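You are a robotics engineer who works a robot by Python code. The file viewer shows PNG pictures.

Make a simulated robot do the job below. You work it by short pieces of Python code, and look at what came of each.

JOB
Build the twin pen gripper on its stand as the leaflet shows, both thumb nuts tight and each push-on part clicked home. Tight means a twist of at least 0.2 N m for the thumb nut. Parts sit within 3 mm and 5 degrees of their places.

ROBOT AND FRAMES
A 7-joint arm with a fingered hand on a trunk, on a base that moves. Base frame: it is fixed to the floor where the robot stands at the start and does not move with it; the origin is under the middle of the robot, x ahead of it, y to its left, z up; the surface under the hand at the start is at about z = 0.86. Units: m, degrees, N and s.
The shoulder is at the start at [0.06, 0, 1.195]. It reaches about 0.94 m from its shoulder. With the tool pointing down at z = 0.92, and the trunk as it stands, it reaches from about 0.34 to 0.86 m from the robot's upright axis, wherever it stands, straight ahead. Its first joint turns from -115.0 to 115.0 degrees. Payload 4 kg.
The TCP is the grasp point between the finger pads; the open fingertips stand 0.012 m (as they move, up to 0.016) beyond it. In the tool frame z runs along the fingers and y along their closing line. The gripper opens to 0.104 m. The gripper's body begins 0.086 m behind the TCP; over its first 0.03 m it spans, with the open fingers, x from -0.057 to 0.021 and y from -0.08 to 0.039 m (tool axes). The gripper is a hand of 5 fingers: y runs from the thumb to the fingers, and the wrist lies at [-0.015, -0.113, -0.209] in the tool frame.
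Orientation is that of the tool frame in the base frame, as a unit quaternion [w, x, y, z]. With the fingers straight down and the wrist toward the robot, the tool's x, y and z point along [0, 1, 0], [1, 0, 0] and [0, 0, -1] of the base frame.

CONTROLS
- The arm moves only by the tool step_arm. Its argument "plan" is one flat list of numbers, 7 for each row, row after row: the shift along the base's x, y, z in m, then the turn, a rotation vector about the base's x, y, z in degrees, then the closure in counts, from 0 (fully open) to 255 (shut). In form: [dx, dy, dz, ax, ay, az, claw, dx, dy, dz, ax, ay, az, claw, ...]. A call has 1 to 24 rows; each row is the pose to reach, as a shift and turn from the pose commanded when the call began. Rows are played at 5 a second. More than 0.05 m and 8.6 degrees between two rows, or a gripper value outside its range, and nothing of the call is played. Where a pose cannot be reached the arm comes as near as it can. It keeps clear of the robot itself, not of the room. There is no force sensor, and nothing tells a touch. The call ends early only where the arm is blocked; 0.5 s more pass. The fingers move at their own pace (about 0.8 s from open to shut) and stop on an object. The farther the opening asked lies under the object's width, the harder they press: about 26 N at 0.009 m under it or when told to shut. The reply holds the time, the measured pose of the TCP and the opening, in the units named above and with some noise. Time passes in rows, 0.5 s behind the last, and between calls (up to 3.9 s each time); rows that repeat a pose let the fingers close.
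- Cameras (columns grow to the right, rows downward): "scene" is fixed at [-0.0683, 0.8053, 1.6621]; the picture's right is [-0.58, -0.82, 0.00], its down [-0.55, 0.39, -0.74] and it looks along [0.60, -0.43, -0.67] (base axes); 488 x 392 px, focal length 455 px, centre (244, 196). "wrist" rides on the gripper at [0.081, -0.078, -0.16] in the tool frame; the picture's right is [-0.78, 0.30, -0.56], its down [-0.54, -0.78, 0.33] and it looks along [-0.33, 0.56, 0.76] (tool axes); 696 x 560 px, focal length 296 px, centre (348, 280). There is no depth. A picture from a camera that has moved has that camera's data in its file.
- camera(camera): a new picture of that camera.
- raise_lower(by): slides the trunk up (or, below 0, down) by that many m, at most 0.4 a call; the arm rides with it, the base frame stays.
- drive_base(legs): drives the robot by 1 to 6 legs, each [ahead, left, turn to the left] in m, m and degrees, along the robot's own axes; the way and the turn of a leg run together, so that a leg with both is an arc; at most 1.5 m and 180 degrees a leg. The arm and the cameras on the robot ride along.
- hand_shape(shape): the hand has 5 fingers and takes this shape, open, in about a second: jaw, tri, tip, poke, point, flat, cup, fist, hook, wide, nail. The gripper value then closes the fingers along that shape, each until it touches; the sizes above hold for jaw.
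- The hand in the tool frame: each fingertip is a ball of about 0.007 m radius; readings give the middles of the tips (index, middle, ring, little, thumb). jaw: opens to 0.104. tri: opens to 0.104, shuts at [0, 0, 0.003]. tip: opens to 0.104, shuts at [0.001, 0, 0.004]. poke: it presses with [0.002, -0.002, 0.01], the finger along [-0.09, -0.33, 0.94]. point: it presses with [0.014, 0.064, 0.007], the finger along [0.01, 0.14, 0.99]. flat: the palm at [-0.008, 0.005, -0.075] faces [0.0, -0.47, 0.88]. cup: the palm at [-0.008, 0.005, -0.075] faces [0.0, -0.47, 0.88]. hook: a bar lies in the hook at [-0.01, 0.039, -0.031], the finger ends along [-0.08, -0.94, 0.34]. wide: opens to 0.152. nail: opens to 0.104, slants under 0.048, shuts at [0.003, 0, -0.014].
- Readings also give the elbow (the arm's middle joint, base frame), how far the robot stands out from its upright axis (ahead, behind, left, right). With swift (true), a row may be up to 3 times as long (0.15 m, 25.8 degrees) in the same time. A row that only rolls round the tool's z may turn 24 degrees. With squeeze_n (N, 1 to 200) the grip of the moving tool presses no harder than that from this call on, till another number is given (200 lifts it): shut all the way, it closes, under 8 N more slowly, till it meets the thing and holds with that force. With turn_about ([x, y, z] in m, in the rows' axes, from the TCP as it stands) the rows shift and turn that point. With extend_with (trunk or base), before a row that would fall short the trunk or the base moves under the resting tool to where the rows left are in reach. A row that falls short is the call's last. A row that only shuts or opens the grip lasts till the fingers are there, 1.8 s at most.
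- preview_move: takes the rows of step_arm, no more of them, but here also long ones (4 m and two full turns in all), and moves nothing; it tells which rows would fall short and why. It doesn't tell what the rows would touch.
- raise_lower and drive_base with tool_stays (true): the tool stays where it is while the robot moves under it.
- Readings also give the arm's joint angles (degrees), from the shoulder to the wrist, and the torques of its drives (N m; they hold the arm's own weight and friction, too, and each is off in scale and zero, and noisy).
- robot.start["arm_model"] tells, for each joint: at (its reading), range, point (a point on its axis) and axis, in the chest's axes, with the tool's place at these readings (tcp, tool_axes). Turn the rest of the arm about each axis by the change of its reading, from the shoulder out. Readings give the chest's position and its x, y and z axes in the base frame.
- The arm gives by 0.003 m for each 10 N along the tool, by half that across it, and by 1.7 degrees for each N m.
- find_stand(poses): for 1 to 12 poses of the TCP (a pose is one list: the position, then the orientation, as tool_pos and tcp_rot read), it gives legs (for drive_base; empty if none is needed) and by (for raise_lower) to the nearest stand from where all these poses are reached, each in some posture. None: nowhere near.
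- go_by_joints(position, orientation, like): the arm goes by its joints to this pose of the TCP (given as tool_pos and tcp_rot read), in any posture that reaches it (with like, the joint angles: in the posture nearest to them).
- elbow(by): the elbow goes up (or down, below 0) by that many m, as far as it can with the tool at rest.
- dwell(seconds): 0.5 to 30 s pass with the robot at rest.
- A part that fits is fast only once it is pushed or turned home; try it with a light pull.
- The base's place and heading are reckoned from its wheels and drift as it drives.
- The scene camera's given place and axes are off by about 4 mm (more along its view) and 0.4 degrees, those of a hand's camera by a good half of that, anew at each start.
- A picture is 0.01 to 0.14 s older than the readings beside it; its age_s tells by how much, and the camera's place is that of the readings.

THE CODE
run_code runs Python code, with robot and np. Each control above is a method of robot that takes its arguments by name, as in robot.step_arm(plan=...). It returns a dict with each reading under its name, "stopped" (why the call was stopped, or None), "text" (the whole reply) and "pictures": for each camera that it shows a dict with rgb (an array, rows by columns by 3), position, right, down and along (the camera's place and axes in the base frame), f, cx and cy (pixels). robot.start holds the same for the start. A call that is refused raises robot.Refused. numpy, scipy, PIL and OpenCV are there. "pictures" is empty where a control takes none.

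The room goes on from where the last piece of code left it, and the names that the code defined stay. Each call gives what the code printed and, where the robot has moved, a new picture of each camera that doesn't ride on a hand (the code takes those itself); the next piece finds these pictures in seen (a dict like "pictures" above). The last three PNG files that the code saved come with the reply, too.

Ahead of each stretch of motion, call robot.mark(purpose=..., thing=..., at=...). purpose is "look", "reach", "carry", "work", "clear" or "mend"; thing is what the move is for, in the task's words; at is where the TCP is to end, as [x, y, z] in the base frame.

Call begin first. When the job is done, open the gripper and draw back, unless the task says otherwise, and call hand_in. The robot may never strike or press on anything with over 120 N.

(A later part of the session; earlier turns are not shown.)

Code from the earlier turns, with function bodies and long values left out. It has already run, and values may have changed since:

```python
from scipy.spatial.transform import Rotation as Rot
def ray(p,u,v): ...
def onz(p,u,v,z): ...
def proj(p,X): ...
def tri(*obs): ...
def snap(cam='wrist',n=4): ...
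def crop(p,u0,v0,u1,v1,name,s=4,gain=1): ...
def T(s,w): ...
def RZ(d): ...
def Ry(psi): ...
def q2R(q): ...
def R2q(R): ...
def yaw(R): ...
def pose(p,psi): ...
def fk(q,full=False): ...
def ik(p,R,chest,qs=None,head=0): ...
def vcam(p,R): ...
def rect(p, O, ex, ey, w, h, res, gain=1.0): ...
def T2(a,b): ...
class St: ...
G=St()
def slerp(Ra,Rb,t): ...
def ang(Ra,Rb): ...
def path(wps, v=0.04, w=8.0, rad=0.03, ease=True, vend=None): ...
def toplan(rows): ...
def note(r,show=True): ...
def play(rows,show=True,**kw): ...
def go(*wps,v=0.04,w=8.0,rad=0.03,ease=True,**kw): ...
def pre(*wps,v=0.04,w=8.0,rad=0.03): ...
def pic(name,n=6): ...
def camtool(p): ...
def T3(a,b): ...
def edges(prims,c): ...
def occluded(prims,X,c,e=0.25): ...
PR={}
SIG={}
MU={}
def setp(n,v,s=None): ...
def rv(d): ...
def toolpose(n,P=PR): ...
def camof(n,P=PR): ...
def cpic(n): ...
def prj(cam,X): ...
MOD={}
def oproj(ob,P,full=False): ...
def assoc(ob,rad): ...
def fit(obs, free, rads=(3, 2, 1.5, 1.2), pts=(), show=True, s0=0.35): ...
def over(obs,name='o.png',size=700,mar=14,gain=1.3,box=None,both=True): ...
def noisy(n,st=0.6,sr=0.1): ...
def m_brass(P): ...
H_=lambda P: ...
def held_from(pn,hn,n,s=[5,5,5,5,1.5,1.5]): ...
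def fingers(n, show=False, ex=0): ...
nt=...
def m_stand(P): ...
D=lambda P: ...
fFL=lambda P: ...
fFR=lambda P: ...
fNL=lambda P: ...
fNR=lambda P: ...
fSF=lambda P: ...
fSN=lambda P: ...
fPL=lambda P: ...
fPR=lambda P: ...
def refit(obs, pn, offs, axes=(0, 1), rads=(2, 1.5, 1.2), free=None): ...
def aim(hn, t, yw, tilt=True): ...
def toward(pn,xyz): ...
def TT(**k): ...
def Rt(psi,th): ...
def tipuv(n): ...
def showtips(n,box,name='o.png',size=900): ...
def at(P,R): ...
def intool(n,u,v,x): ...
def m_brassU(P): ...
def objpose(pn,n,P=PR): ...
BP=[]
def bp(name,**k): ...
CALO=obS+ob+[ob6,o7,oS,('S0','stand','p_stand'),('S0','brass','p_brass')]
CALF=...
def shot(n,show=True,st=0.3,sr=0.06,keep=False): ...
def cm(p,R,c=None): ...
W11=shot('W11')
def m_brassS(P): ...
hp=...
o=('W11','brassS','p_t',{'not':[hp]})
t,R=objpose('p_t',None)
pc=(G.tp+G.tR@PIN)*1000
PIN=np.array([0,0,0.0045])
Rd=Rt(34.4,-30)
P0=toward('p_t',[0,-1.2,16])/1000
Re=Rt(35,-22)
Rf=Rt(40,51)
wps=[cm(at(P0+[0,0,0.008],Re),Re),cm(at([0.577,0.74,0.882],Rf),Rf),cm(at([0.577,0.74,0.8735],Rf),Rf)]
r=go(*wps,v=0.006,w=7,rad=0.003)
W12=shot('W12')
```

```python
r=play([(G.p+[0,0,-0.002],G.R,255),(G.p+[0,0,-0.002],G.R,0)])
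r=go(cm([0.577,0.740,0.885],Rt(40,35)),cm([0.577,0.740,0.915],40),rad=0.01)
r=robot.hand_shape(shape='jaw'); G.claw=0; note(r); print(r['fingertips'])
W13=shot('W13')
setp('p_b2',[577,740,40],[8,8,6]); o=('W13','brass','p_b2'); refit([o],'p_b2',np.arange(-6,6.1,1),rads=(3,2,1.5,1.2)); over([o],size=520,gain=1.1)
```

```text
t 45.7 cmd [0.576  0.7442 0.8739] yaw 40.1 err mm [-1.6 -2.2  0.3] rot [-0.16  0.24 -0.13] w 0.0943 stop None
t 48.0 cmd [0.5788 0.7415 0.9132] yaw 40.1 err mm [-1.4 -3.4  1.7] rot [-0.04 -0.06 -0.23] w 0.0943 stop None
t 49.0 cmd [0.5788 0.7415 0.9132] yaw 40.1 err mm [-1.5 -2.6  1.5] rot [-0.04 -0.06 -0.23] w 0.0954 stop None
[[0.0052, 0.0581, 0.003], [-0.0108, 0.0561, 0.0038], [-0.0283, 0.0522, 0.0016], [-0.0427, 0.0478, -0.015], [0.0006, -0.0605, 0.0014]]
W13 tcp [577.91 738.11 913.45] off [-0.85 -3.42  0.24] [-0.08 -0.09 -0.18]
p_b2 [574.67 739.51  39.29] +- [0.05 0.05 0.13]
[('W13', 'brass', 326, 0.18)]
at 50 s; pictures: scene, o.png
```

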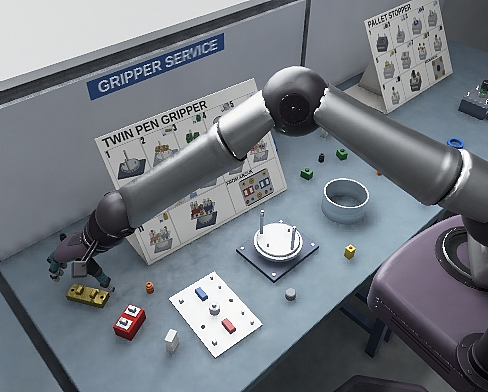

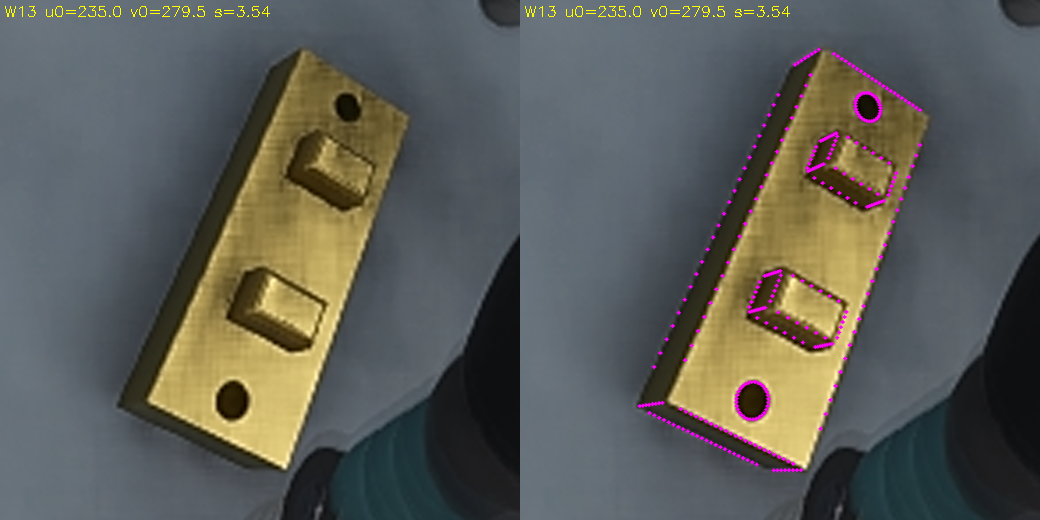

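```python
P0=toward('p_b2',[0,1.5,13.7])/1000
robot.mark(purpose='reach',thing='brass manifold',at=list(map(float,P0)))
r=go(cm(P0,39.3),v=0.025); shot('W14'); print(r['fingertips'])
r=play([(G.p,G.R,160)]); print(r['fingertips'],r['joint torques'])
r=go((G.p+[0,0,0.012],),v=0.006,ease=False); print(r['fingertips'],r['joint torques'])
W15=shot('W15'); setp('h_brass',[1,-1.5,-13.7,0,0,0],[5,5,3,5,3,3])
o15=('W15','brass','h_brass',{'not':nt}); refit([o15],'h_brass',np.arange(-4,4.1,1)); over([o15],box=(360,330,100),size=600)
```

```text
t 51.0 cmd [0.5746 0.7441 0.8743] yaw 39.5 err mm [-0.4 -2.9  0.5] rot [-0.23 -0.15 -0.05] w 0.0947 stop None
W14 tcp [572.37 741.85 874.62] off [-2.2  -2.25  0.35] [-0.29  0.13 -0.14]
[[0.0052, 0.0581, 0.003], [-0.0114, 0.0594, 0.0044], [-0.027, 0.0602, -0.0002], [-0.043, 0.0571, -0.0186], [0.0006, -0.0605, 0.0014]]
t 53.0 cmd [0.5746 0.7441 0.8743] yaw 39.5 err mm [-0.6 -3.1  0.1] rot [-0.23 -0.15 -0.05] w 0.0776 stop None
[[0.0052, 0.0469, 0.0041], [-0.0109, 0.0465, 0.0039], [-0.0271, 0.0411, 0.0], [-0.0431, 0.0421, -0.011], [0.0005, -0.0439, 0.0031]] [0.21, -24.41, 1.73, -7.19, -0.28, -0.63, -0.03]
t 54.0 cmd [0.5746 0.7441 0.8863] yaw 39.5 err mm [-1.3 -2.2  0. ] rot [-0.29  0.01 -0.15] w 0.0746 stop None
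[[0.0052, 0.0469, 0.0041], [-0.0112, 0.0478, 0.0038], [-0.0271, 0.0411, 0.0], [-0.0431, 0.0421, -0.011], [-0.0001, -0.0425, 0.0027]] [0.65, -25.23, 1.99, -6.8, -0.27, -0.77, -0.07]
W15 tcp [573.1  741.68 886.09] off [-1.47 -2.42 -0.18] [-0.45  0.11 -0.14]
h_brass [  1.53  -1.8  -14.     0.17   1.76  -0.66] +- [0.43 0.42 0.6  0.3  0.51 0.5 ]
[('W15', 'brass', 232, 0.21)]
at 54 s; pictures: scene, o.png
```

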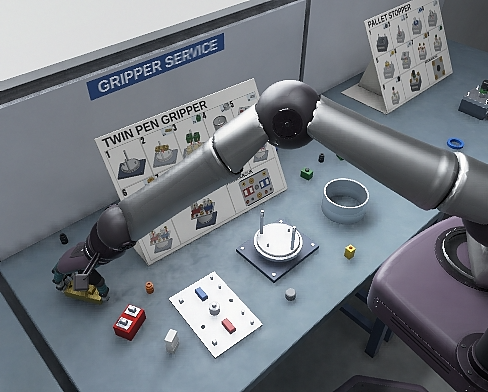

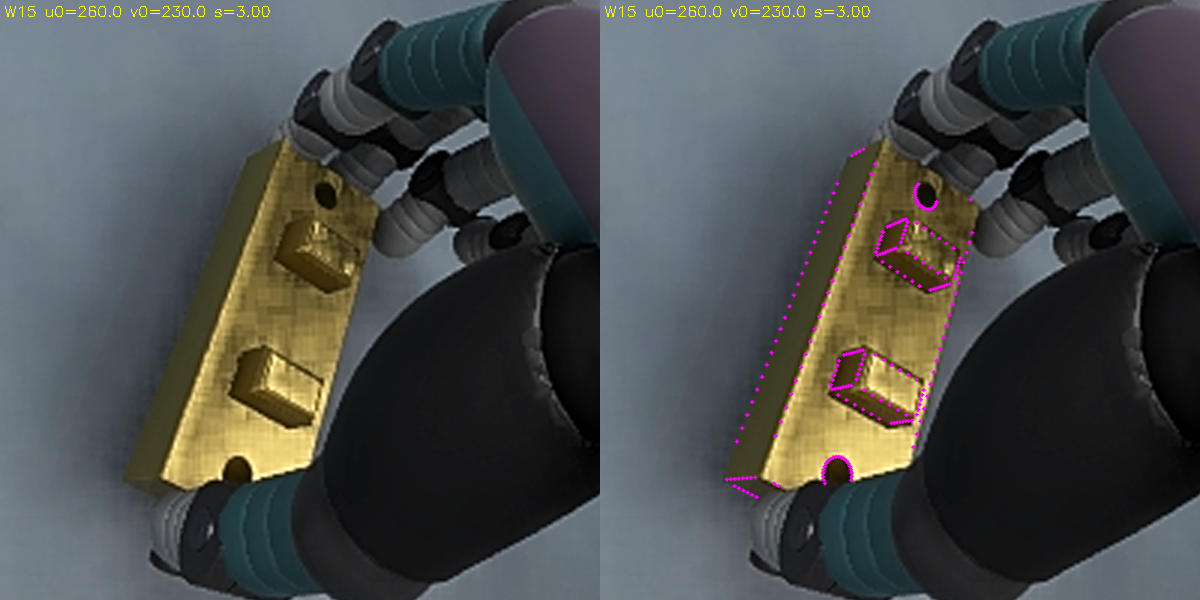

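```python
G.off=np.array([-2.2,-2.0,0.3])/1000; G.offR=rv([0,0.27,-0.24])
p,R=aim('h_brass',toward('p_stand',[0,0,16.5]),PR['p_stand'][3]-90,False); print(p,yaw(R))
robot.mark(purpose='carry',thing='brass manifold',at=[float(p[0]),float(p[1]),0.9105])
wps=[([0.572,0.738,0.935],36),([0.468,0.42,1.0],-70),cm([p[0],p[1]+0.003,0.99],R),cm(p,R)]
r=go(*wps,v=0.03,w=7,rad=0.03); print(r['fingertips'],r['joint angles'],r['joint torques'])
W16=shot('W16')
o16=('W16','brass','h_brass',{'not':nt})
bm=[(300,395),(352,272),(385,285),(375,350),(470,300),(470,450),(340,432),(308,412)]
s16=('W16','stand','p_stand',{'not':[bm]})
refit([o16],'h_brass',np.arange(-2,2.1,1)); fit([s16],['e_W16'],rads=(2,1.5,1.2)); over([o16,s16],gain=1.1)
```

```text
[0.454  0.3345 0.9269] -82.94998998711074
t 59.1 cmd [0.4562 0.3365 0.9266] yaw -82.7 err mm [-1.9 -2.2  0.6] rot [ 0.13  0.05 -0.29] w 0.0718 stop None
[[0.0052, 0.0469, 0.0041], [-0.0112, 0.0478, 0.0038], [-0.0271, 0.0411, 0.0], [-0.0431, 0.0421, -0.011], [0.0007, -0.0436, 0.0028]] [-49.4, 44.8, -15.4, 108.6, -27.6, 50.2, 141.4] [0.39, -15.78, -2.28, -3.62, -0.53, 0.63, -0.02]
W16 tcp [453.96 335.26 929.58] off [-2.24 -1.26  2.98] [ 0.2   0.09 -0.13]
h_brass [  0.72  -0.7  -13.02  -0.04   2.81  -0.13] +- [0.3  0.26 0.43 0.26 0.33 0.47]
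[('W16', 'brass', 222, 0.27)]
e_W16 [-1.19  0.53 -0.6  -0.03  0.02  0.03] +- [0.06 0.08 0.18 0.05 0.05 0.05]
[('W16', 'stand', 293, 0.29)]
at 59 s; pictures: scene, o.png
```

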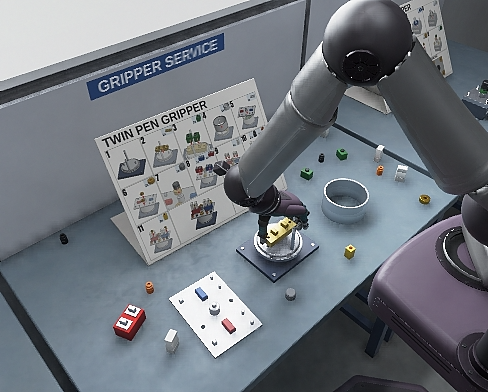

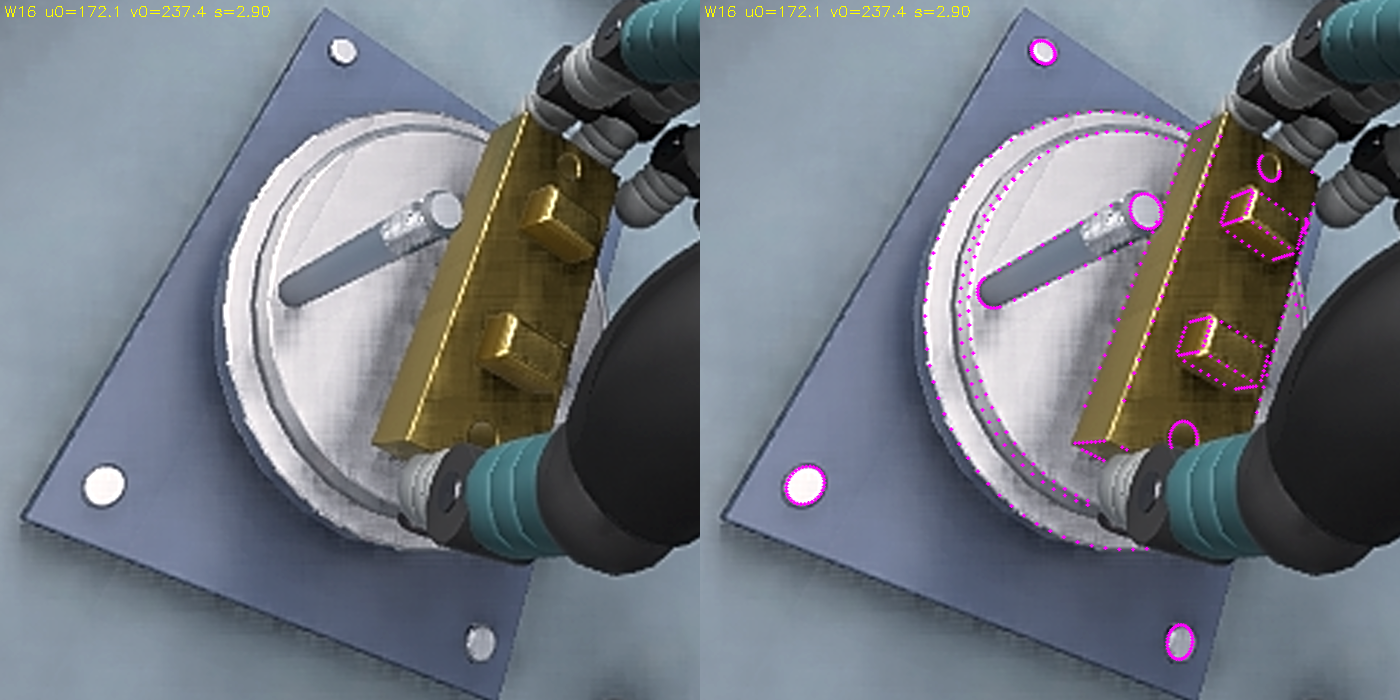

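```python
for n in list(PR):
    if n.startswith('e_W') and n!='e_W0': SIG[n]=np.array([.8]*3+[.1]*3)
def shot(n,show=True,st=0.8,sr=0.1,keep=False):
    p=pic(n); noisy(n,st,sr); t,R=camtool(p); G.tp=t;G.tR=R
    if not keep: G.off=(t+G.mp)/2-G.p;G.offR=slerp(R,G.mR,0.4)@G.R.T
    if show: print(n,'tcp',(t*1000).round(2),'off',((t-G.p)*1000).round(2),np.degrees(Rot.from_matrix(R@G.R.T).as_rotvec()).round(2))
    return p
CALO+=[s16,('W13','brass','p_b2')];CALF+=['e_W16','e_W13','p_b2']
sd=fit(CALO,CALF,rads=(1.5,1.2),pts=BP,show=False)
for n in ['he','tab','p_stand','d_brass']+[n for n in CALF if n.startswith('e_')]: print(n,PR[n].round(2),'+-',sd[n].round(2))
for o in(o15,o16):
    setp('h_brass',[1.5,-1.5,-13.8,0,1,-0.5],[5,5,.5,5,3,3]); refit([o],'h_brass',np.arange(-2,2.1,1))
over([o15,o16],box=(355,335,85),gain=1.5)
```

```text
he [ 3.62 -1.03  1.65 -0.26  0.24 -0.07] +- [0.6  0.68 1.35 0.07 0.06 0.12]
tab [860.91] +- [1.72]
p_stand [452.56 332.5  897.65   7.28] +- [0.61 0.63 1.6  0.13]
d_brass [81.42 31.21 16.06 33.85 15.91  7.46 15.83  9.04  3.38] +- [0.27 0.12 0.24 0.13 0.09 0.14 0.17 0.19 0.06]
e_W0 [-1.43 -1.84  0.04  0.02  0.06  0.04] +- [1.07 0.97 0.46 0.08 0.08 0.1 ]
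e_W1 [ 0.02  0.49 -0.12 -0.03 -0.06 -0.02] +- [0.62 0.6  0.48 0.08 0.07 0.07]
e_W2 [-0.23 -0.12  0.48  0.04  0.04 -0.02] +- [0.49 0.54 0.41 0.07 0.08 0.07]
e_W3 [-0.54 -0.06 -0.38 -0.03  0.01  0.01] +- [0.58 0.6  0.49 0.1  0.09 0.08]
e_W6 [ 0.62 -0.1   0.56 -0.06 -0.04 -0.01] +- [0.55 0.53 0.44 0.07 0.07 0.07]
e_W7 [ 0.85 -0.29 -0.48 -0.01  0.03  0.03] +- [0.68 0.64 0.63 0.1  0.1  0.09]
e_W16 [-0.71  0.22 -0.6  -0.03 -0.02  0.03] +- [0.54 0.53 0.46 0.08 0.07 0.07]
e_W13 [ 0.02  0.01  0.46 -0.   -0.02  0.  ] +- [0.8 0.8 0.5 0.1 0.1 0.1]
h_brass [  1.77  -2.45 -13.81   0.31   1.55  -0.73] +- [0.31 0.29 0.38 0.27 0.47 0.43]
[('W15', 'brass', 224, 0.17)]
h_brass [  1.41  -1.7  -13.5    0.5    2.56  -1.06] +- [0.26 0.21 0.33 0.24 0.33 0.43]
[('W16', 'brass', 215, 0.2)]
at 59 s; pictures: o.png
```

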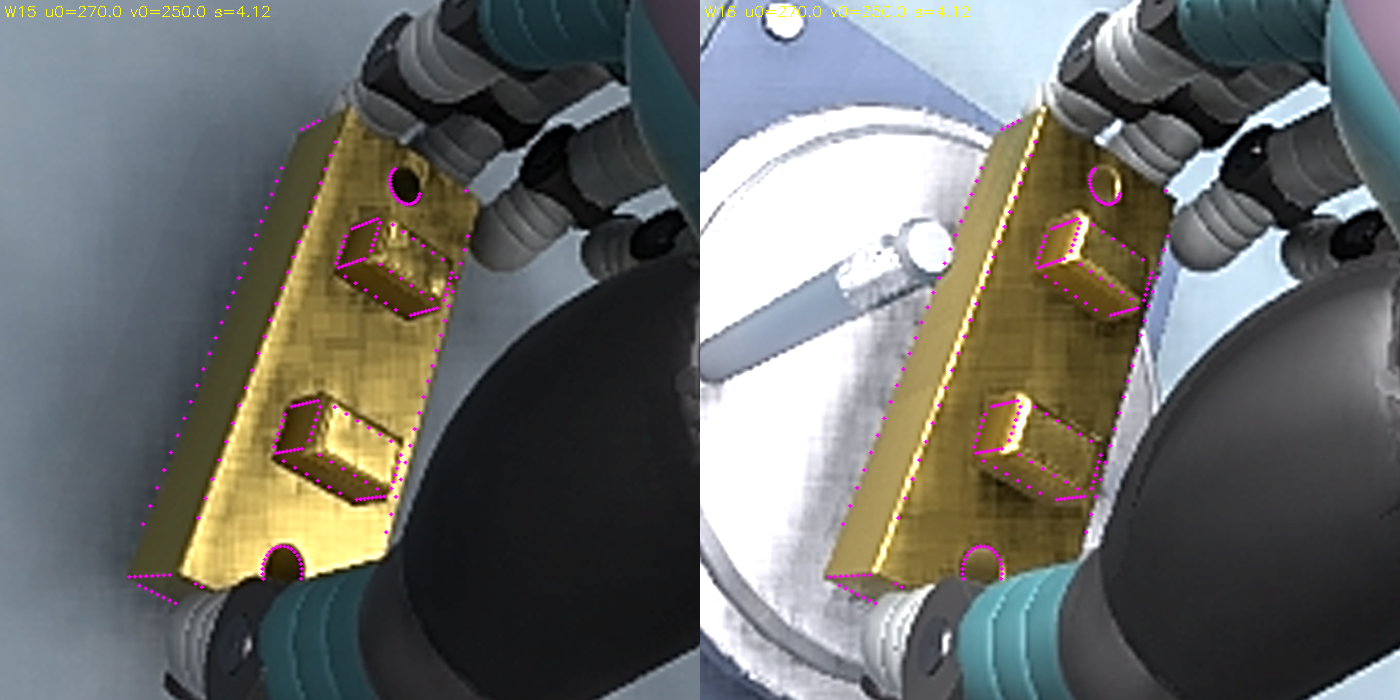

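```python
def useoff(n):
    t,R=toolpose(n); p=G.pics[n]; G.off=t/1000-p['cp']; G.offR=R@p['cR'].T; print('off',(G.off*1000).round(2),np.degrees(Rot.from_matrix(G.offR).as_rotvec()).round(2))
def rel(hn,n,pn):
    t,R=objpose(hn,n);t0,R0_=objpose(pn,n);Rl=R0_.T@R;yw=np.degrees(np.arctan2(Rl[1,0],Rl[0,0]));tl=np.degrees(Rot.from_matrix(Rl@RZ(-yw)).as_rotvec())
    print('in',pn,(R0_.T@(t-t0)).round(2),'yaw %.1f'%yw,'tilt',tl[:2].round(1)); return R0_.T@(t-t0)
def force(r,ref):
    # force on the TCP from the change of the drives' torques (rough)
    q=np.array(r['joint angles']);p,R,pts,ax=fk(q,True);J=np.cross(ax,p-pts)
    dt=np.array(r['joint torques'])-ref['joint torques']; return (-np.linalg.lstsq(J,dt,rcond=None)[0]).round(1)
PR['h_brass']=np.array([1.55,-2.0,-13.6,0.4,2.0,-0.9]); rel('h_brass','W16','p_stand'); useoff('W16')
ys=PR['p_stand'][3]; ref=G.r
A=lambda z:cm(*aim('h_brass',toward('p_stand',[0,0,z]),ys-90))
rows=[A(z) for z in(15,13.5,12,10.5,9,7)]; rows=[(a,b,G.claw) for a,b,c in rows]
r=play(rows); print(r['fingertips'],force(r,ref))
W17=shot('W17',keep=True)
o17=('W17','brass','h_brass',{'not':nt}); s17=('W17','stand','p_stand',{'not':[[(285,400),(340,272),(385,285),(375,350),(470,300),(470,450),(340,432),(308,412)]]})
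fit([s17],['e_W17'],rads=(3,2,1.5,1.2)); MU['h_brass']=PR['h_brass'].copy(); SIG['h_brass'][2]=1.0; refit([o17],'h_brass',np.arange(-2,2.1,1)); rel('h_brass','W17','p_stand'); over([o17,s17],gain=1.1,size=600)
```

```text
in p_stand [-0.9   1.35 17.71] yaw -89.7 tilt [-0.8 -2.2]
off [-2.95 -1.04  2.38] [ 0.17  0.07 -0.1 ]
t 60.7 cmd [0.4578 0.3352 0.9158] yaw -83.0 err mm [-0.7 -2.1  1.7] rot [-0.04  0.07 -0.32] w 0.0727 stop None
[[0.0052, 0.0469, 0.0041], [-0.0112, 0.0478, 0.0038], [-0.0271, 0.0411, 0.0], [-0.0431, 0.0421, -0.011], [0.0007, -0.0436, 0.0028]] [ 0.6 -0.3 -1.2]
W17 tcp [455.42 333.42 915.69] off [-2.39 -1.74 -0.13] [ 0.    0.02 -0.4 ]
e_W17 [-0.62  0.55  1.12 -0.02 -0.01  0.07] +- [0.07 0.09 0.22 0.08 0.08 0.06]
[('W17', 'stand', 271, 0.26)]
h_brass [  1.02  -1.39 -13.05   0.48   2.44  -0.74] +- [0.35 0.26 0.44 0.27 0.34 0.49]
[('W17', 'brass', 223, 0.24)]
in p_stand [0.57 0.34 6.16] yaw -90.2 tilt [-0.  -0.5]
at 61 s; pictures: scene, o.png
```

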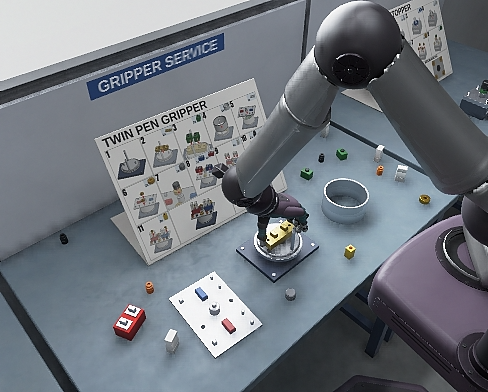

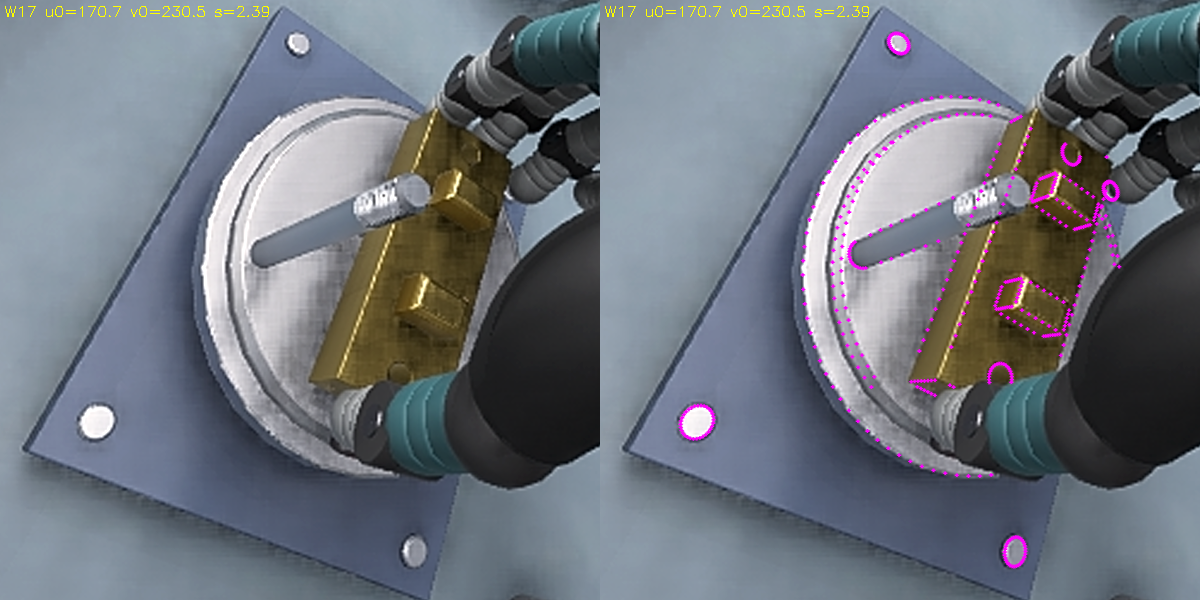

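```python
robot.mark(purpose='work',thing='brass manifold',at=[0.455,0.334,0.9105])
ref=G.r; p0=G.p.copy()
r=play([(p0+[-0.0003*min(i,1),-0.0002*min(i,1),-0.002*i],G.R,G.claw) for i in range(1,6)]); print(r['fingertips'],force(r,ref))
W18=shot('W18',keep=True)
def chk(n,size=600):
    o=(n,'brass','h_brass',{'not':nt}); s=(n,'stand','p_stand',s17[3])
    fit([s],['e_'+n],rads=(3,2,1.5,1.2)); MU['h_brass']=PR['h_brass'].copy(); SIG['h_brass'][2]=1.5; refit([o],'h_brass',np.arange(-2,2.1,1)); rel('h_brass',n,'p_stand'); over([o,s],gain=1.1,size=size)
chk('W18')
```

```text
t 62.1 cmd [0.4575 0.335  0.9058] yaw -83.0 err mm [-1.3 -2.9  6.1] rot [-0.27 -0.05 -0.32] w 0.0724 stop None
[[0.0052, 0.0469, 0.0041], [-0.0107, 0.0469, 0.0042], [-0.0271, 0.0411, 0.0], [-0.0431, 0.0421, -0.011], [0.0007, -0.0436, 0.0028]] [-0.5  0.6 10.4]
W18 tcp [455.08 333.71 912.  ] off [-2.42 -1.26  6.18] [-0.23 -0.09 -0.34]
e_W18 [ 0.28  0.27  0.12 -0.05 -0.01  0.02] +- [0.08 0.09 0.23 0.08 0.08 0.06]
[('W18', 'stand', 261, 0.3)]
h_brass [  0.7   -1.7  -12.15   0.23   3.14  -0.44] +- [0.31 0.25 0.43 0.24 0.33 0.41]
[('W18', 'brass', 223, 0.33)]
in p_stand [0.87 0.53 2.38] yaw -90.4 tilt [-0.  -1.3]
at 62 s; pictures: scene, o.png
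```

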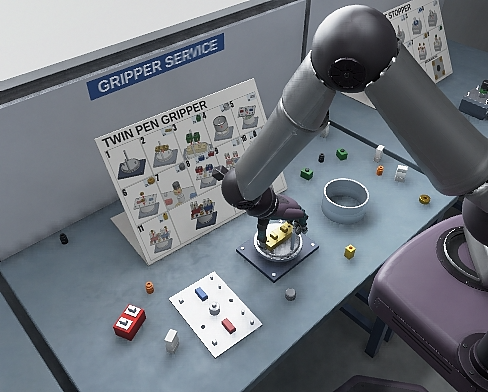

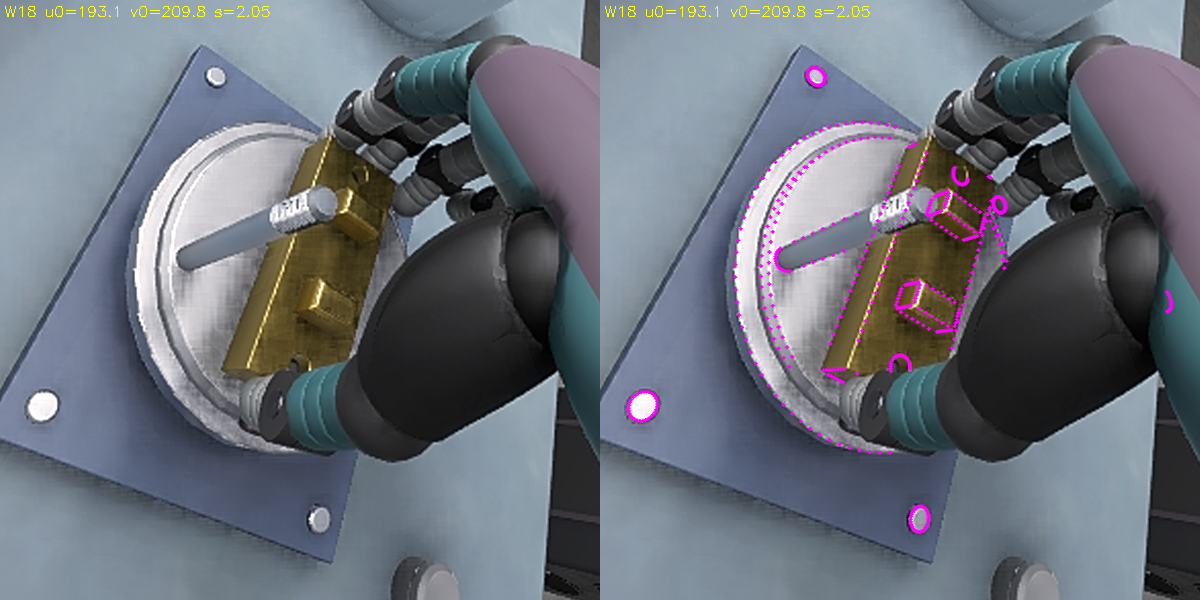

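```python
p0=G.p.copy()
r=play([(p0+[0,0,-0.002*i],G.R,G.claw) for i in range(1,3)]); print(r['fingertips'],force(r,ref))
W19=shot('W19',keep=True); chk('W19',500)
```

```text
t 62.8 cmd [0.4575 0.335  0.9018] yaw -83.0 err mm [-0.7 -2.8  9.4] rot [-0.26 -0.17 -0.43] w 0.0714 stop None
[[0.0052, 0.0469, 0.0041], [-0.0107, 0.0469, 0.0042], [-0.0271, 0.0411, 0.0], [-0.0431, 0.0421, -0.011], [-0.0007, -0.0439, 0.0033]] [ 0.7  0.9 18. ]
W19 tcp [455.98 333.66 909.67] off [-1.53 -1.3   7.85] [-0.2  -0.23 -0.48]
e_W19 [-0.58  0.15  1.38 -0.01 -0.03  0.03] +- [0.08 0.09 0.23 0.08 0.08 0.06]
[('W19', 'stand', 263, 0.27)]
h_brass [  0.7   -1.98 -11.64   0.45   3.02  -0.51] +- [0.34 0.27 0.47 0.25 0.35 0.42]
[('W19', 'brass', 212, 0.24)]
in p_stand [0.64 0.37 1.81] yaw -90.3 tilt [-0.  -1.3]
at 63 s; pictures: scene, o.png
```

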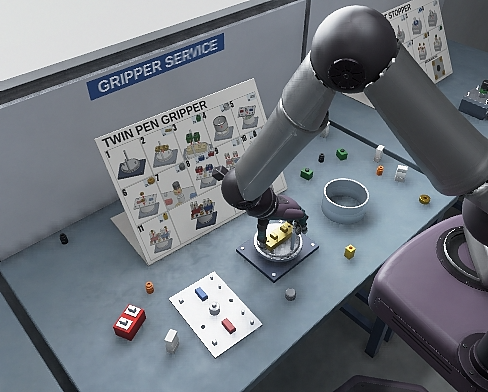

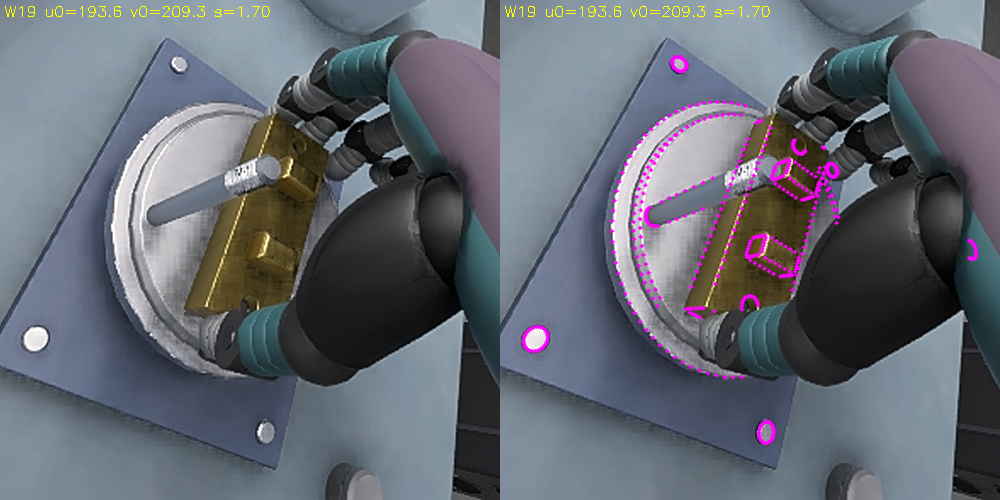

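```python
p0=G.p.copy()
r=play([(p0+[0,0,z/1000],G.R,G.claw) for z in(5,9,11.5)]); print(r['fingertips'],force(r,ref))
W20=shot('W20',keep=True); chk('W20',500)
```

```text
t 63.7 cmd [0.4575 0.335  0.9133] yaw -83.0 err mm [-0.9 -2.9  0.5] rot [-0.04  0.07 -0.32] w 0.0733 stop None
[[0.0052, 0.0469, 0.0041], [-0.0121, 0.048, 0.0039], [-0.0271, 0.0411, 0.0], [-0.0431, 0.0421, -0.011], [-0.0001, -0.0437, 0.003]] [ 1.4  1.8 -3.7]
W20 tcp [456.12 333.22 914.25] off [-1.39 -1.75  0.93] [ 0.03  0.09 -0.26]
e_W20 [-0.56  1.01 -0.16 -0.04 -0.03 -0.  ] +- [0.08 0.1  0.23 0.08 0.08 0.06]
[('W20', 'stand', 260, 0.29)]
h_brass [  1.    -1.83 -12.5    0.18   3.37  -0.86] +- [0.31 0.26 0.44 0.25 0.34 0.42]
[('W20', 'brass', 217, 0.28)]
in p_stand [0.92 0.51 3.99] yaw -90.4 tilt [-0.2 -1.4]
at 64 s; pictures: scene, o.png
```

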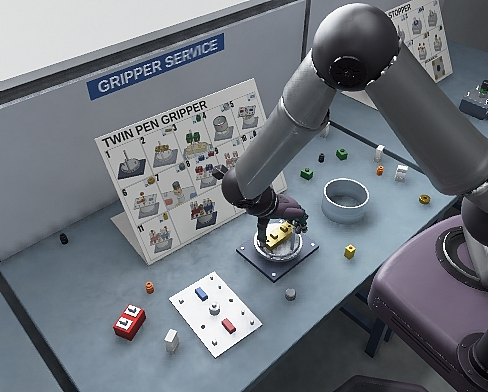

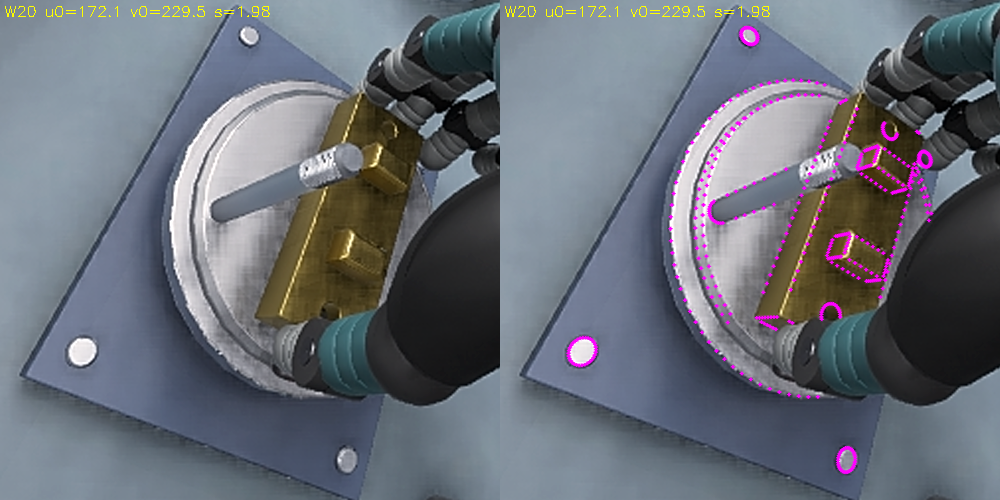

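```python
p0=G.p.copy()
r=play([(p0+[-0.0003,-0.0002,z/1000],G.R,G.claw) for z in(-4,-8,-12,-15,-17)]); print(r['fingertips'],force(r,ref))
W21=shot('W21',keep=True); chk('W21',500)
def scn(n):
    G.pics[n]=snap('scene',8); return G.pics[n]
scn('S3'); crop(G.pics['S3'],240,195,320,275,'s1.png',9)
```

```text
t 65.0 cmd [0.4572 0.3348 0.8963] yaw -83.0 err mm [-0.6 -1.8 12. ] rot [-0.82 -0.32 -0.31] w 0.0727 stop None
[[0.0052, 0.0469, 0.0041], [-0.0117, 0.0479, 0.003], [-0.0271, 0.0411, 0.0], [-0.0431, 0.0421, -0.011], [-0.0001, -0.0437, 0.003]] [ 1.2  3.  28.6]
W21 tcp [455.4  334.44 907.9 ] off [-1.81 -0.32 11.58] [-0.67 -0.22 -0.23]
e_W21 [-0.36 -0.48  1.09 -0.02 -0.03 -0.01] +- [0.07 0.09 0.22 0.08 0.08 0.06]
[('W21', 'stand', 264, 0.28)]
h_brass [ 0.96 -2.08 -9.66  0.3   3.06 -0.36] +- [0.3  0.26 0.44 0.24 0.35 0.39]
[('W21', 'brass', 198, 0.24)]
in p_stand [0.25 0.2  1.75] yaw -90.3 tilt [-0.4 -1.3]
at 65 s; pictures: scene, o.png, s1.png
```

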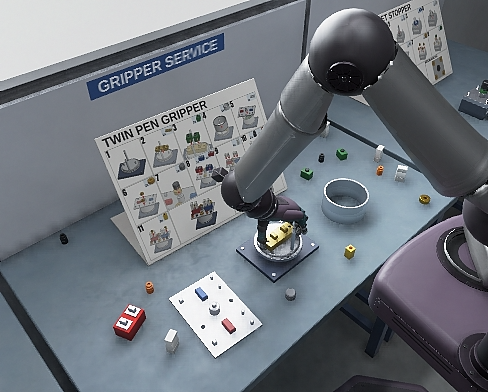

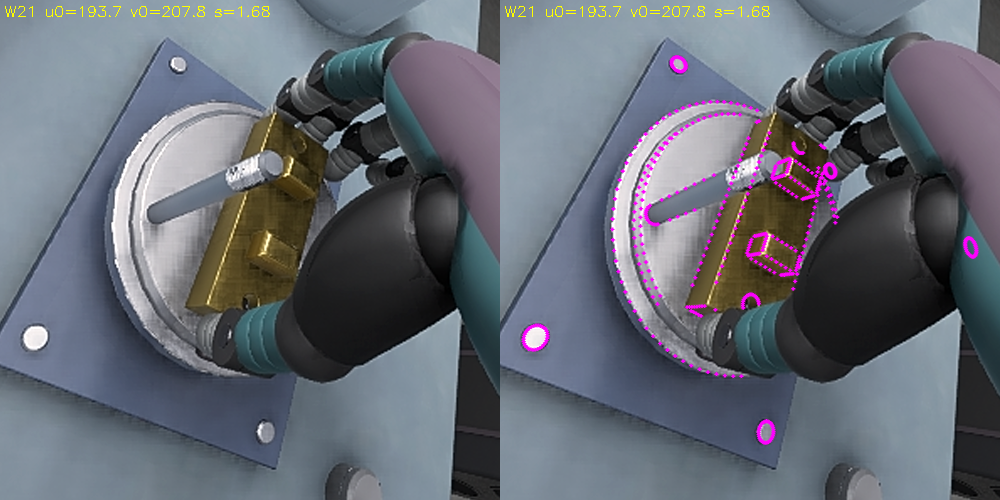

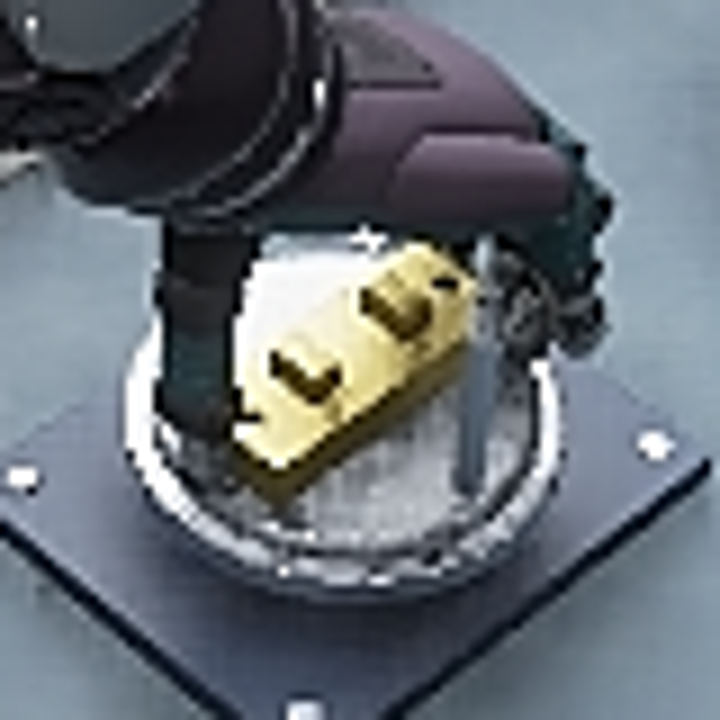

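```python
setp('p_bs',[*toward('p_stand',[0,0,1]),ys-90,0,0],[3,3,3,3,3,3])
oa=('W21','brass','p_bs',{'not':nt+[[(305,310),(350,285),(365,310),(320,332)]]}); obb=('S3','brass','p_bs',{'not':[[(255,195),(266,195),(266,246),(255,246)],[(285,195),(320,195),(320,250),(291,250),(292,225),(285,222)]]})
sS=('S3','stand','p_stand',{'not':[[(255,195),(320,195),(320,235),(290,238),(272,253),(257,243)]]})
sc0=PR['sc'].copy()
fit([oa,obb],['p_bs'],rads=(1.5,1.2)); rel('p_bs',None,'p_stand')
over([obb,sS],size=600,gain=1.0,name='o2.png')
over([oa],box=(330,385,35),size=600,gain=1.3)
```

```text
p_bs [452.38 332.28 898.78 -82.98  -0.56  -1.08] +- [0.17 0.2  0.22 0.22 0.33 0.39]
[('W21', 'brass', 171, 0.24), ('S3', 'brass', 278, 0.27)]
in p_stand [-0.21 -0.2   1.13] yaw -90.3 tilt [-0.7 -1. ]
at 65 s; pictures: o2.png, o.png
```

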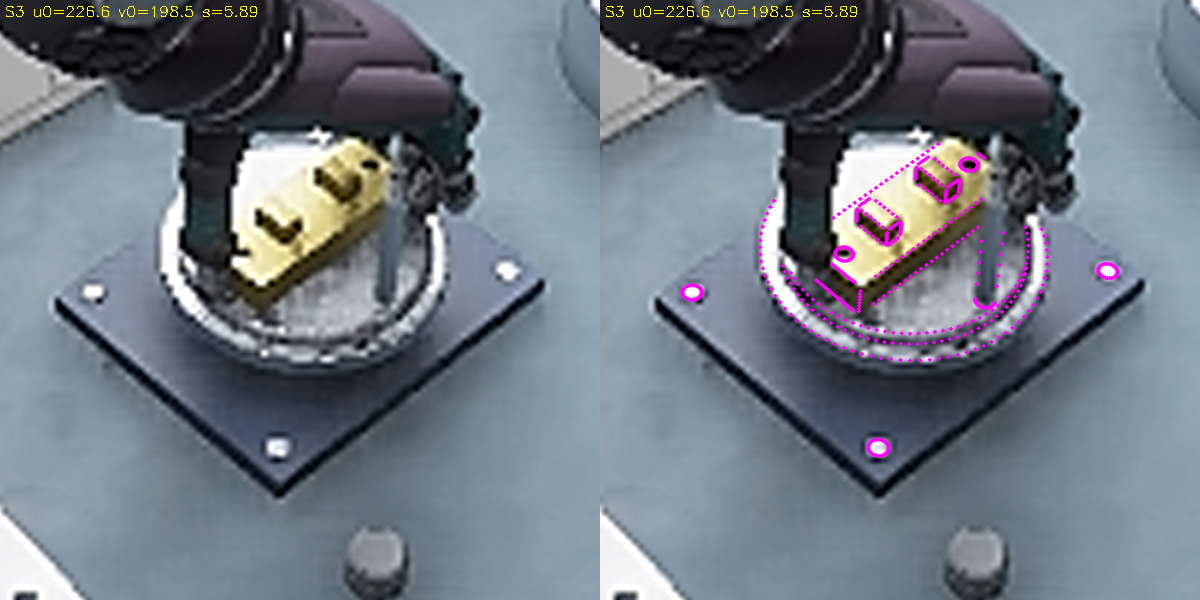

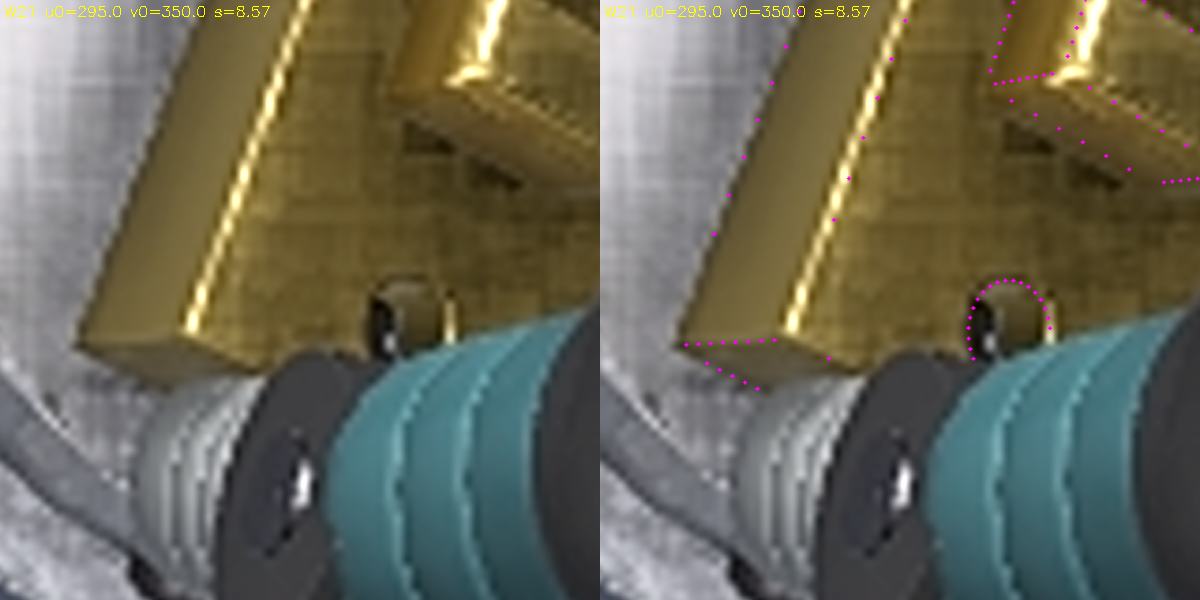

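```python
p0=G.p.copy()
r=play([(p0+[0,0,z/1000],G.R,G.claw) for z in(6,12,15.5)]); print(r['fingertips'],force(r,ref))
W22=shot('W22',keep=True); chk('W22',400)
```

```text
t 66.1 cmd [0.4572 0.3348 0.9118] yaw -83.0 err mm [-1.  -1.7 -0.1] rot [-0.16  0.07 -0.32] w 0.0733 stop None
[[0.0052, 0.0469, 0.0041], [-0.0107, 0.0486, 0.0039], [-0.0271, 0.0411, 0.0], [-0.0431, 0.0421, -0.011], [-0.0001, -0.0437, 0.003]] [ 2.3  2.2 -3.5]
W22 tcp [455.96 333.89 910.6 ] off [-1.25 -0.87 -1.22] [ 0.01  0.03 -0.22]
e_W22 [-1.14  0.01  1.53 -0.02 -0.05  0.01] +- [0.08 0.09 0.23 0.08 0.08 0.06]
[('W22', 'stand', 262, 0.28)]
h_brass [  0.73  -1.17 -10.22  -0.03   4.95   0.79] +- [0.31 0.27 0.45 0.25 0.34 0.41]
[('W22', 'brass', 202, 0.24)]
in p_stand [0.9  0.51 4.29] yaw -90.5 tilt [ 1.5 -3. ]
at 66 s; pictures: scene, o.png
```

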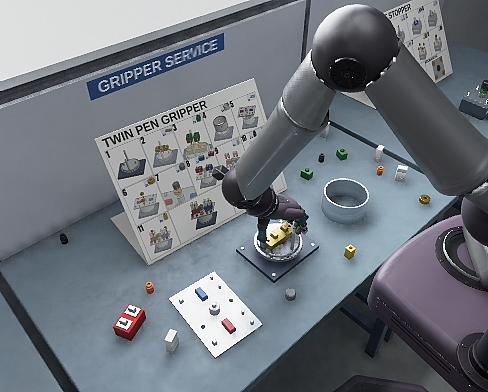

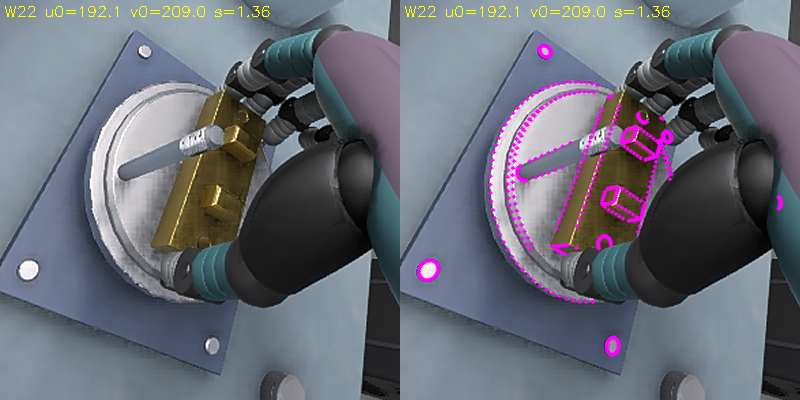

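```python
p0=G.p.copy()
r=play([(p0+[0,0,-0.0035],G.R,160),(p0+[0,0,-0.0035],G.R,30)])
useoff('W17')
Pg=toward('p_stand',[1.5,0,15.2])/1000
r=go(cm(Pg,ys-90)); r=play([(G.p,G.R,160)]); print(r['fingertips']); ref=r
W23=shot('W23',keep=True); setp('h_brass',[1,-1.5,-14,0,1,0],[5,5,1,5,3,3]); chk('W23',400)
```

```text
t 67.6 cmd [0.4572 0.3348 0.9083] yaw -83.0 err mm [ 0.2 -2.2  0.5] rot [-0.04  0.07 -0.32] w 0.0917 stop None
off [-3.01 -1.19  0.99] [-0.02  0.   -0.33]
t 68.4 cmd [0.4571 0.3339 0.9119] yaw -82.4 err mm [-1.4 -1.3  1.3] rot [ 0.08  0.24 -0.16] w 0.0904 stop None
t 69.6 cmd [0.4571 0.3339 0.9119] yaw -82.4 err mm [-1.4 -1.   1.5] rot [ 0.08  0.24 -0.04] w 0.0764 stop None
[[0.0059, 0.0464, 0.004], [-0.0107, 0.0462, 0.0037], [-0.0282, 0.0404, -0.0003], [-0.0432, 0.0417, -0.0129], [-0.0001, -0.0439, 0.0031]]
W23 tcp [454.4  333.02 913.58] off [-2.66 -0.86  1.72] [ 0.23  0.14 -0.04]
e_W23 [-0.77  0.13  0.47 -0.05 -0.02 -0.  ] +- [0.07 0.09 0.23 0.08 0.08 0.06]
[('W23', 'stand', 263, 0.28)]
h_brass [  0.19  -0.76 -14.26  -0.39   1.64  -0.06] +- [0.24 0.22 0.37 0.21 0.34 0.37]
[('W23', 'brass', 237, 0.28)]
in p_stand [0.36 0.37 2.13] yaw -90.1 tilt [ 0.2 -1.5]
at 70 s; pictures: scene, o.png
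```

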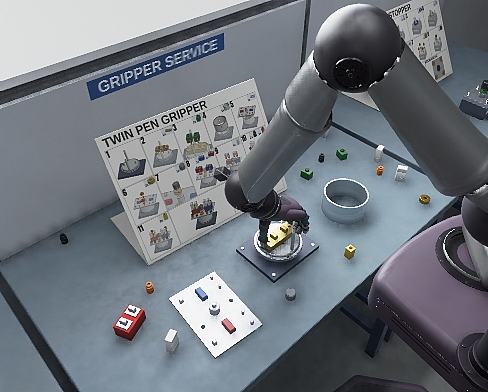

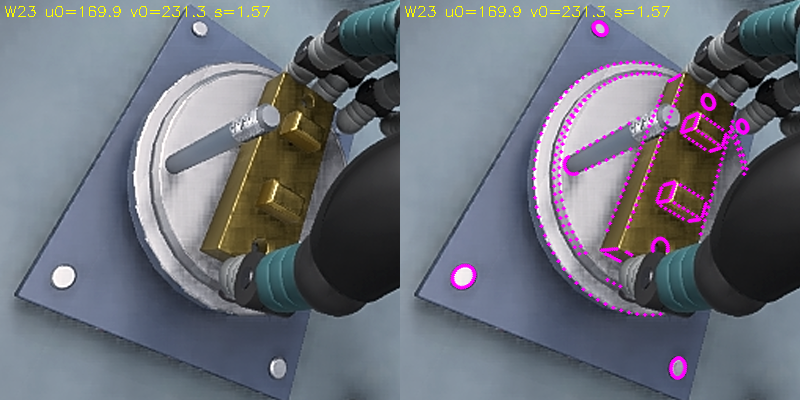

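```python
p0=G.p.copy()
r=play([(p0+[0,0,z/1000],G.R,G.claw) for z in(4,9,14,17)]); print(force(r,ref)); ref2=r
W24=shot('W24',keep=True); chk('W24',400)
```

```text
t 70.7 cmd [0.4571 0.3339 0.9289] yaw -82.4 err mm [-1.  -1.8  0.1] rot [-0.03  0.12 -0.16] w 0.0763 stop None
[-0.6 -2.2 -0.4]
W24 tcp [455.83 332.27 928.2 ] off [-1.22 -1.61 -0.66] [ 0.1   0.15 -0.07]
e_W24 [-1.31  0.14  1.   -0.02 -0.02 -0.04] +- [0.07 0.09 0.23 0.08 0.06 0.06]
[('W24', 'stand', 275, 0.22)]
h_brass [  0.42  -0.79 -14.41  -0.25   1.93  -0.64] +- [0.3  0.26 0.44 0.24 0.33 0.45]
[('W24', 'brass', 229, 0.24)]
in p_stand [ 1.12 -0.74 17.13] yaw -90.0 tilt [-0.5 -1.8]
at 71 s; pictures: scene, o.png
```

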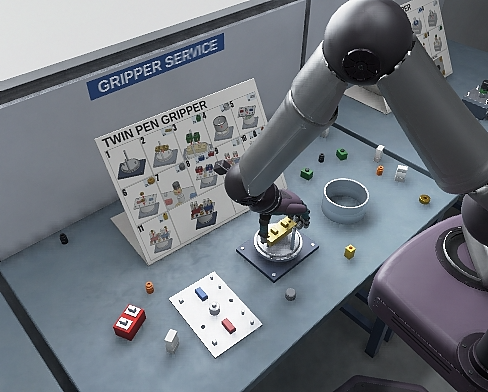

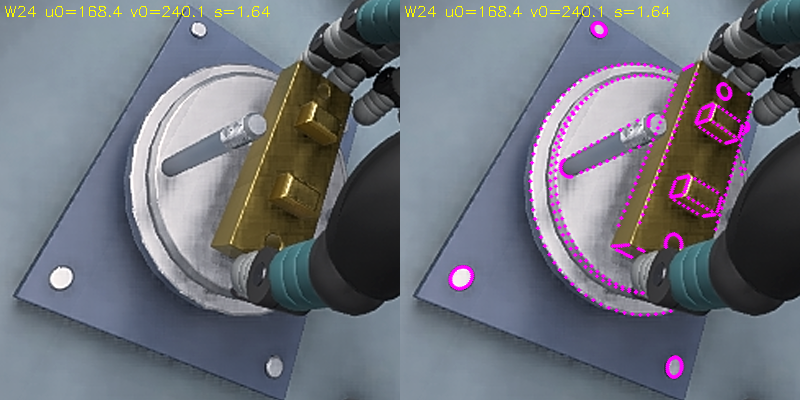

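```python
c=np.array([-0.0008,0.0009,0])
r=play([(p0+c+[0,0,z/1000],G.R,G.claw) for z in(15,12.5,10,7,4,1,-2,-5,-8,-9.5)]); print(force(r,ref2))
W25=shot('W25',keep=True); chk('W25',400)
r=play([(p0+c+[0,0,z/1000],G.R,G.claw) for z in(-4,0,2.5)]); print(force(r,ref2))
W26=shot('W26',keep=True); chk('W26',400)
```

```text
t 73.1 cmd [0.4563 0.3348 0.9024] yaw -82.4 err mm [-1.6 -1.9  7.7] rot [-0.01 -0.11 -0.39] w 0.0761 stop None
[-0.4  1.9 20.5]
W25 tcp [453.94 332.95 909.77] off [-2.31 -1.83  7.41] [ 0.25 -0.17 -0.19]
e_W25 [-0.2   0.07  0.8  -0.04 -0.06  0.01] +- [0.07 0.09 0.22 0.08 0.08 0.06]
[('W25', 'stand', 275, 0.25)]
h_brass [  0.25  -0.79 -11.75  -0.22   1.52  -0.13] +- [0.26 0.23 0.38 0.23 0.34 0.42]
[('W25', 'brass', 227, 0.33)]
in p_stand [0.5  0.15 1.16] yaw -90.1 tilt [ 0.1 -1.8]
t 74.2 cmd [0.4563 0.3348 0.9144] yaw -82.4 err mm [-1.7 -1.2  0.4] rot [-0.04  0.23 -0.27] w 0.0768 stop None
[-0.9  2.9  1.1]
W26 tcp [454.19 333.25 914.5 ] off [-2.06 -1.53  0.14] [ 0.08  0.21 -0.17]
e_W26 [-0.74 -0.07  0.88 -0.   -0.05  0.04] +- [0.07 0.09 0.21 0.08 0.08 0.06]
[('W26', 'stand', 272, 0.25)]
h_brass [  0.26  -0.34 -12.13   0.11   1.74  -0.12] +- [0.26 0.23 0.38 0.22 0.34 0.41]
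[('W26', 'brass', 221, 0.29)]
in p_stand [0.6  0.32 5.6 ] yaw -89.7 tilt [ 0.  -1.6]
at 74 s; pictures: scene, o.png
```

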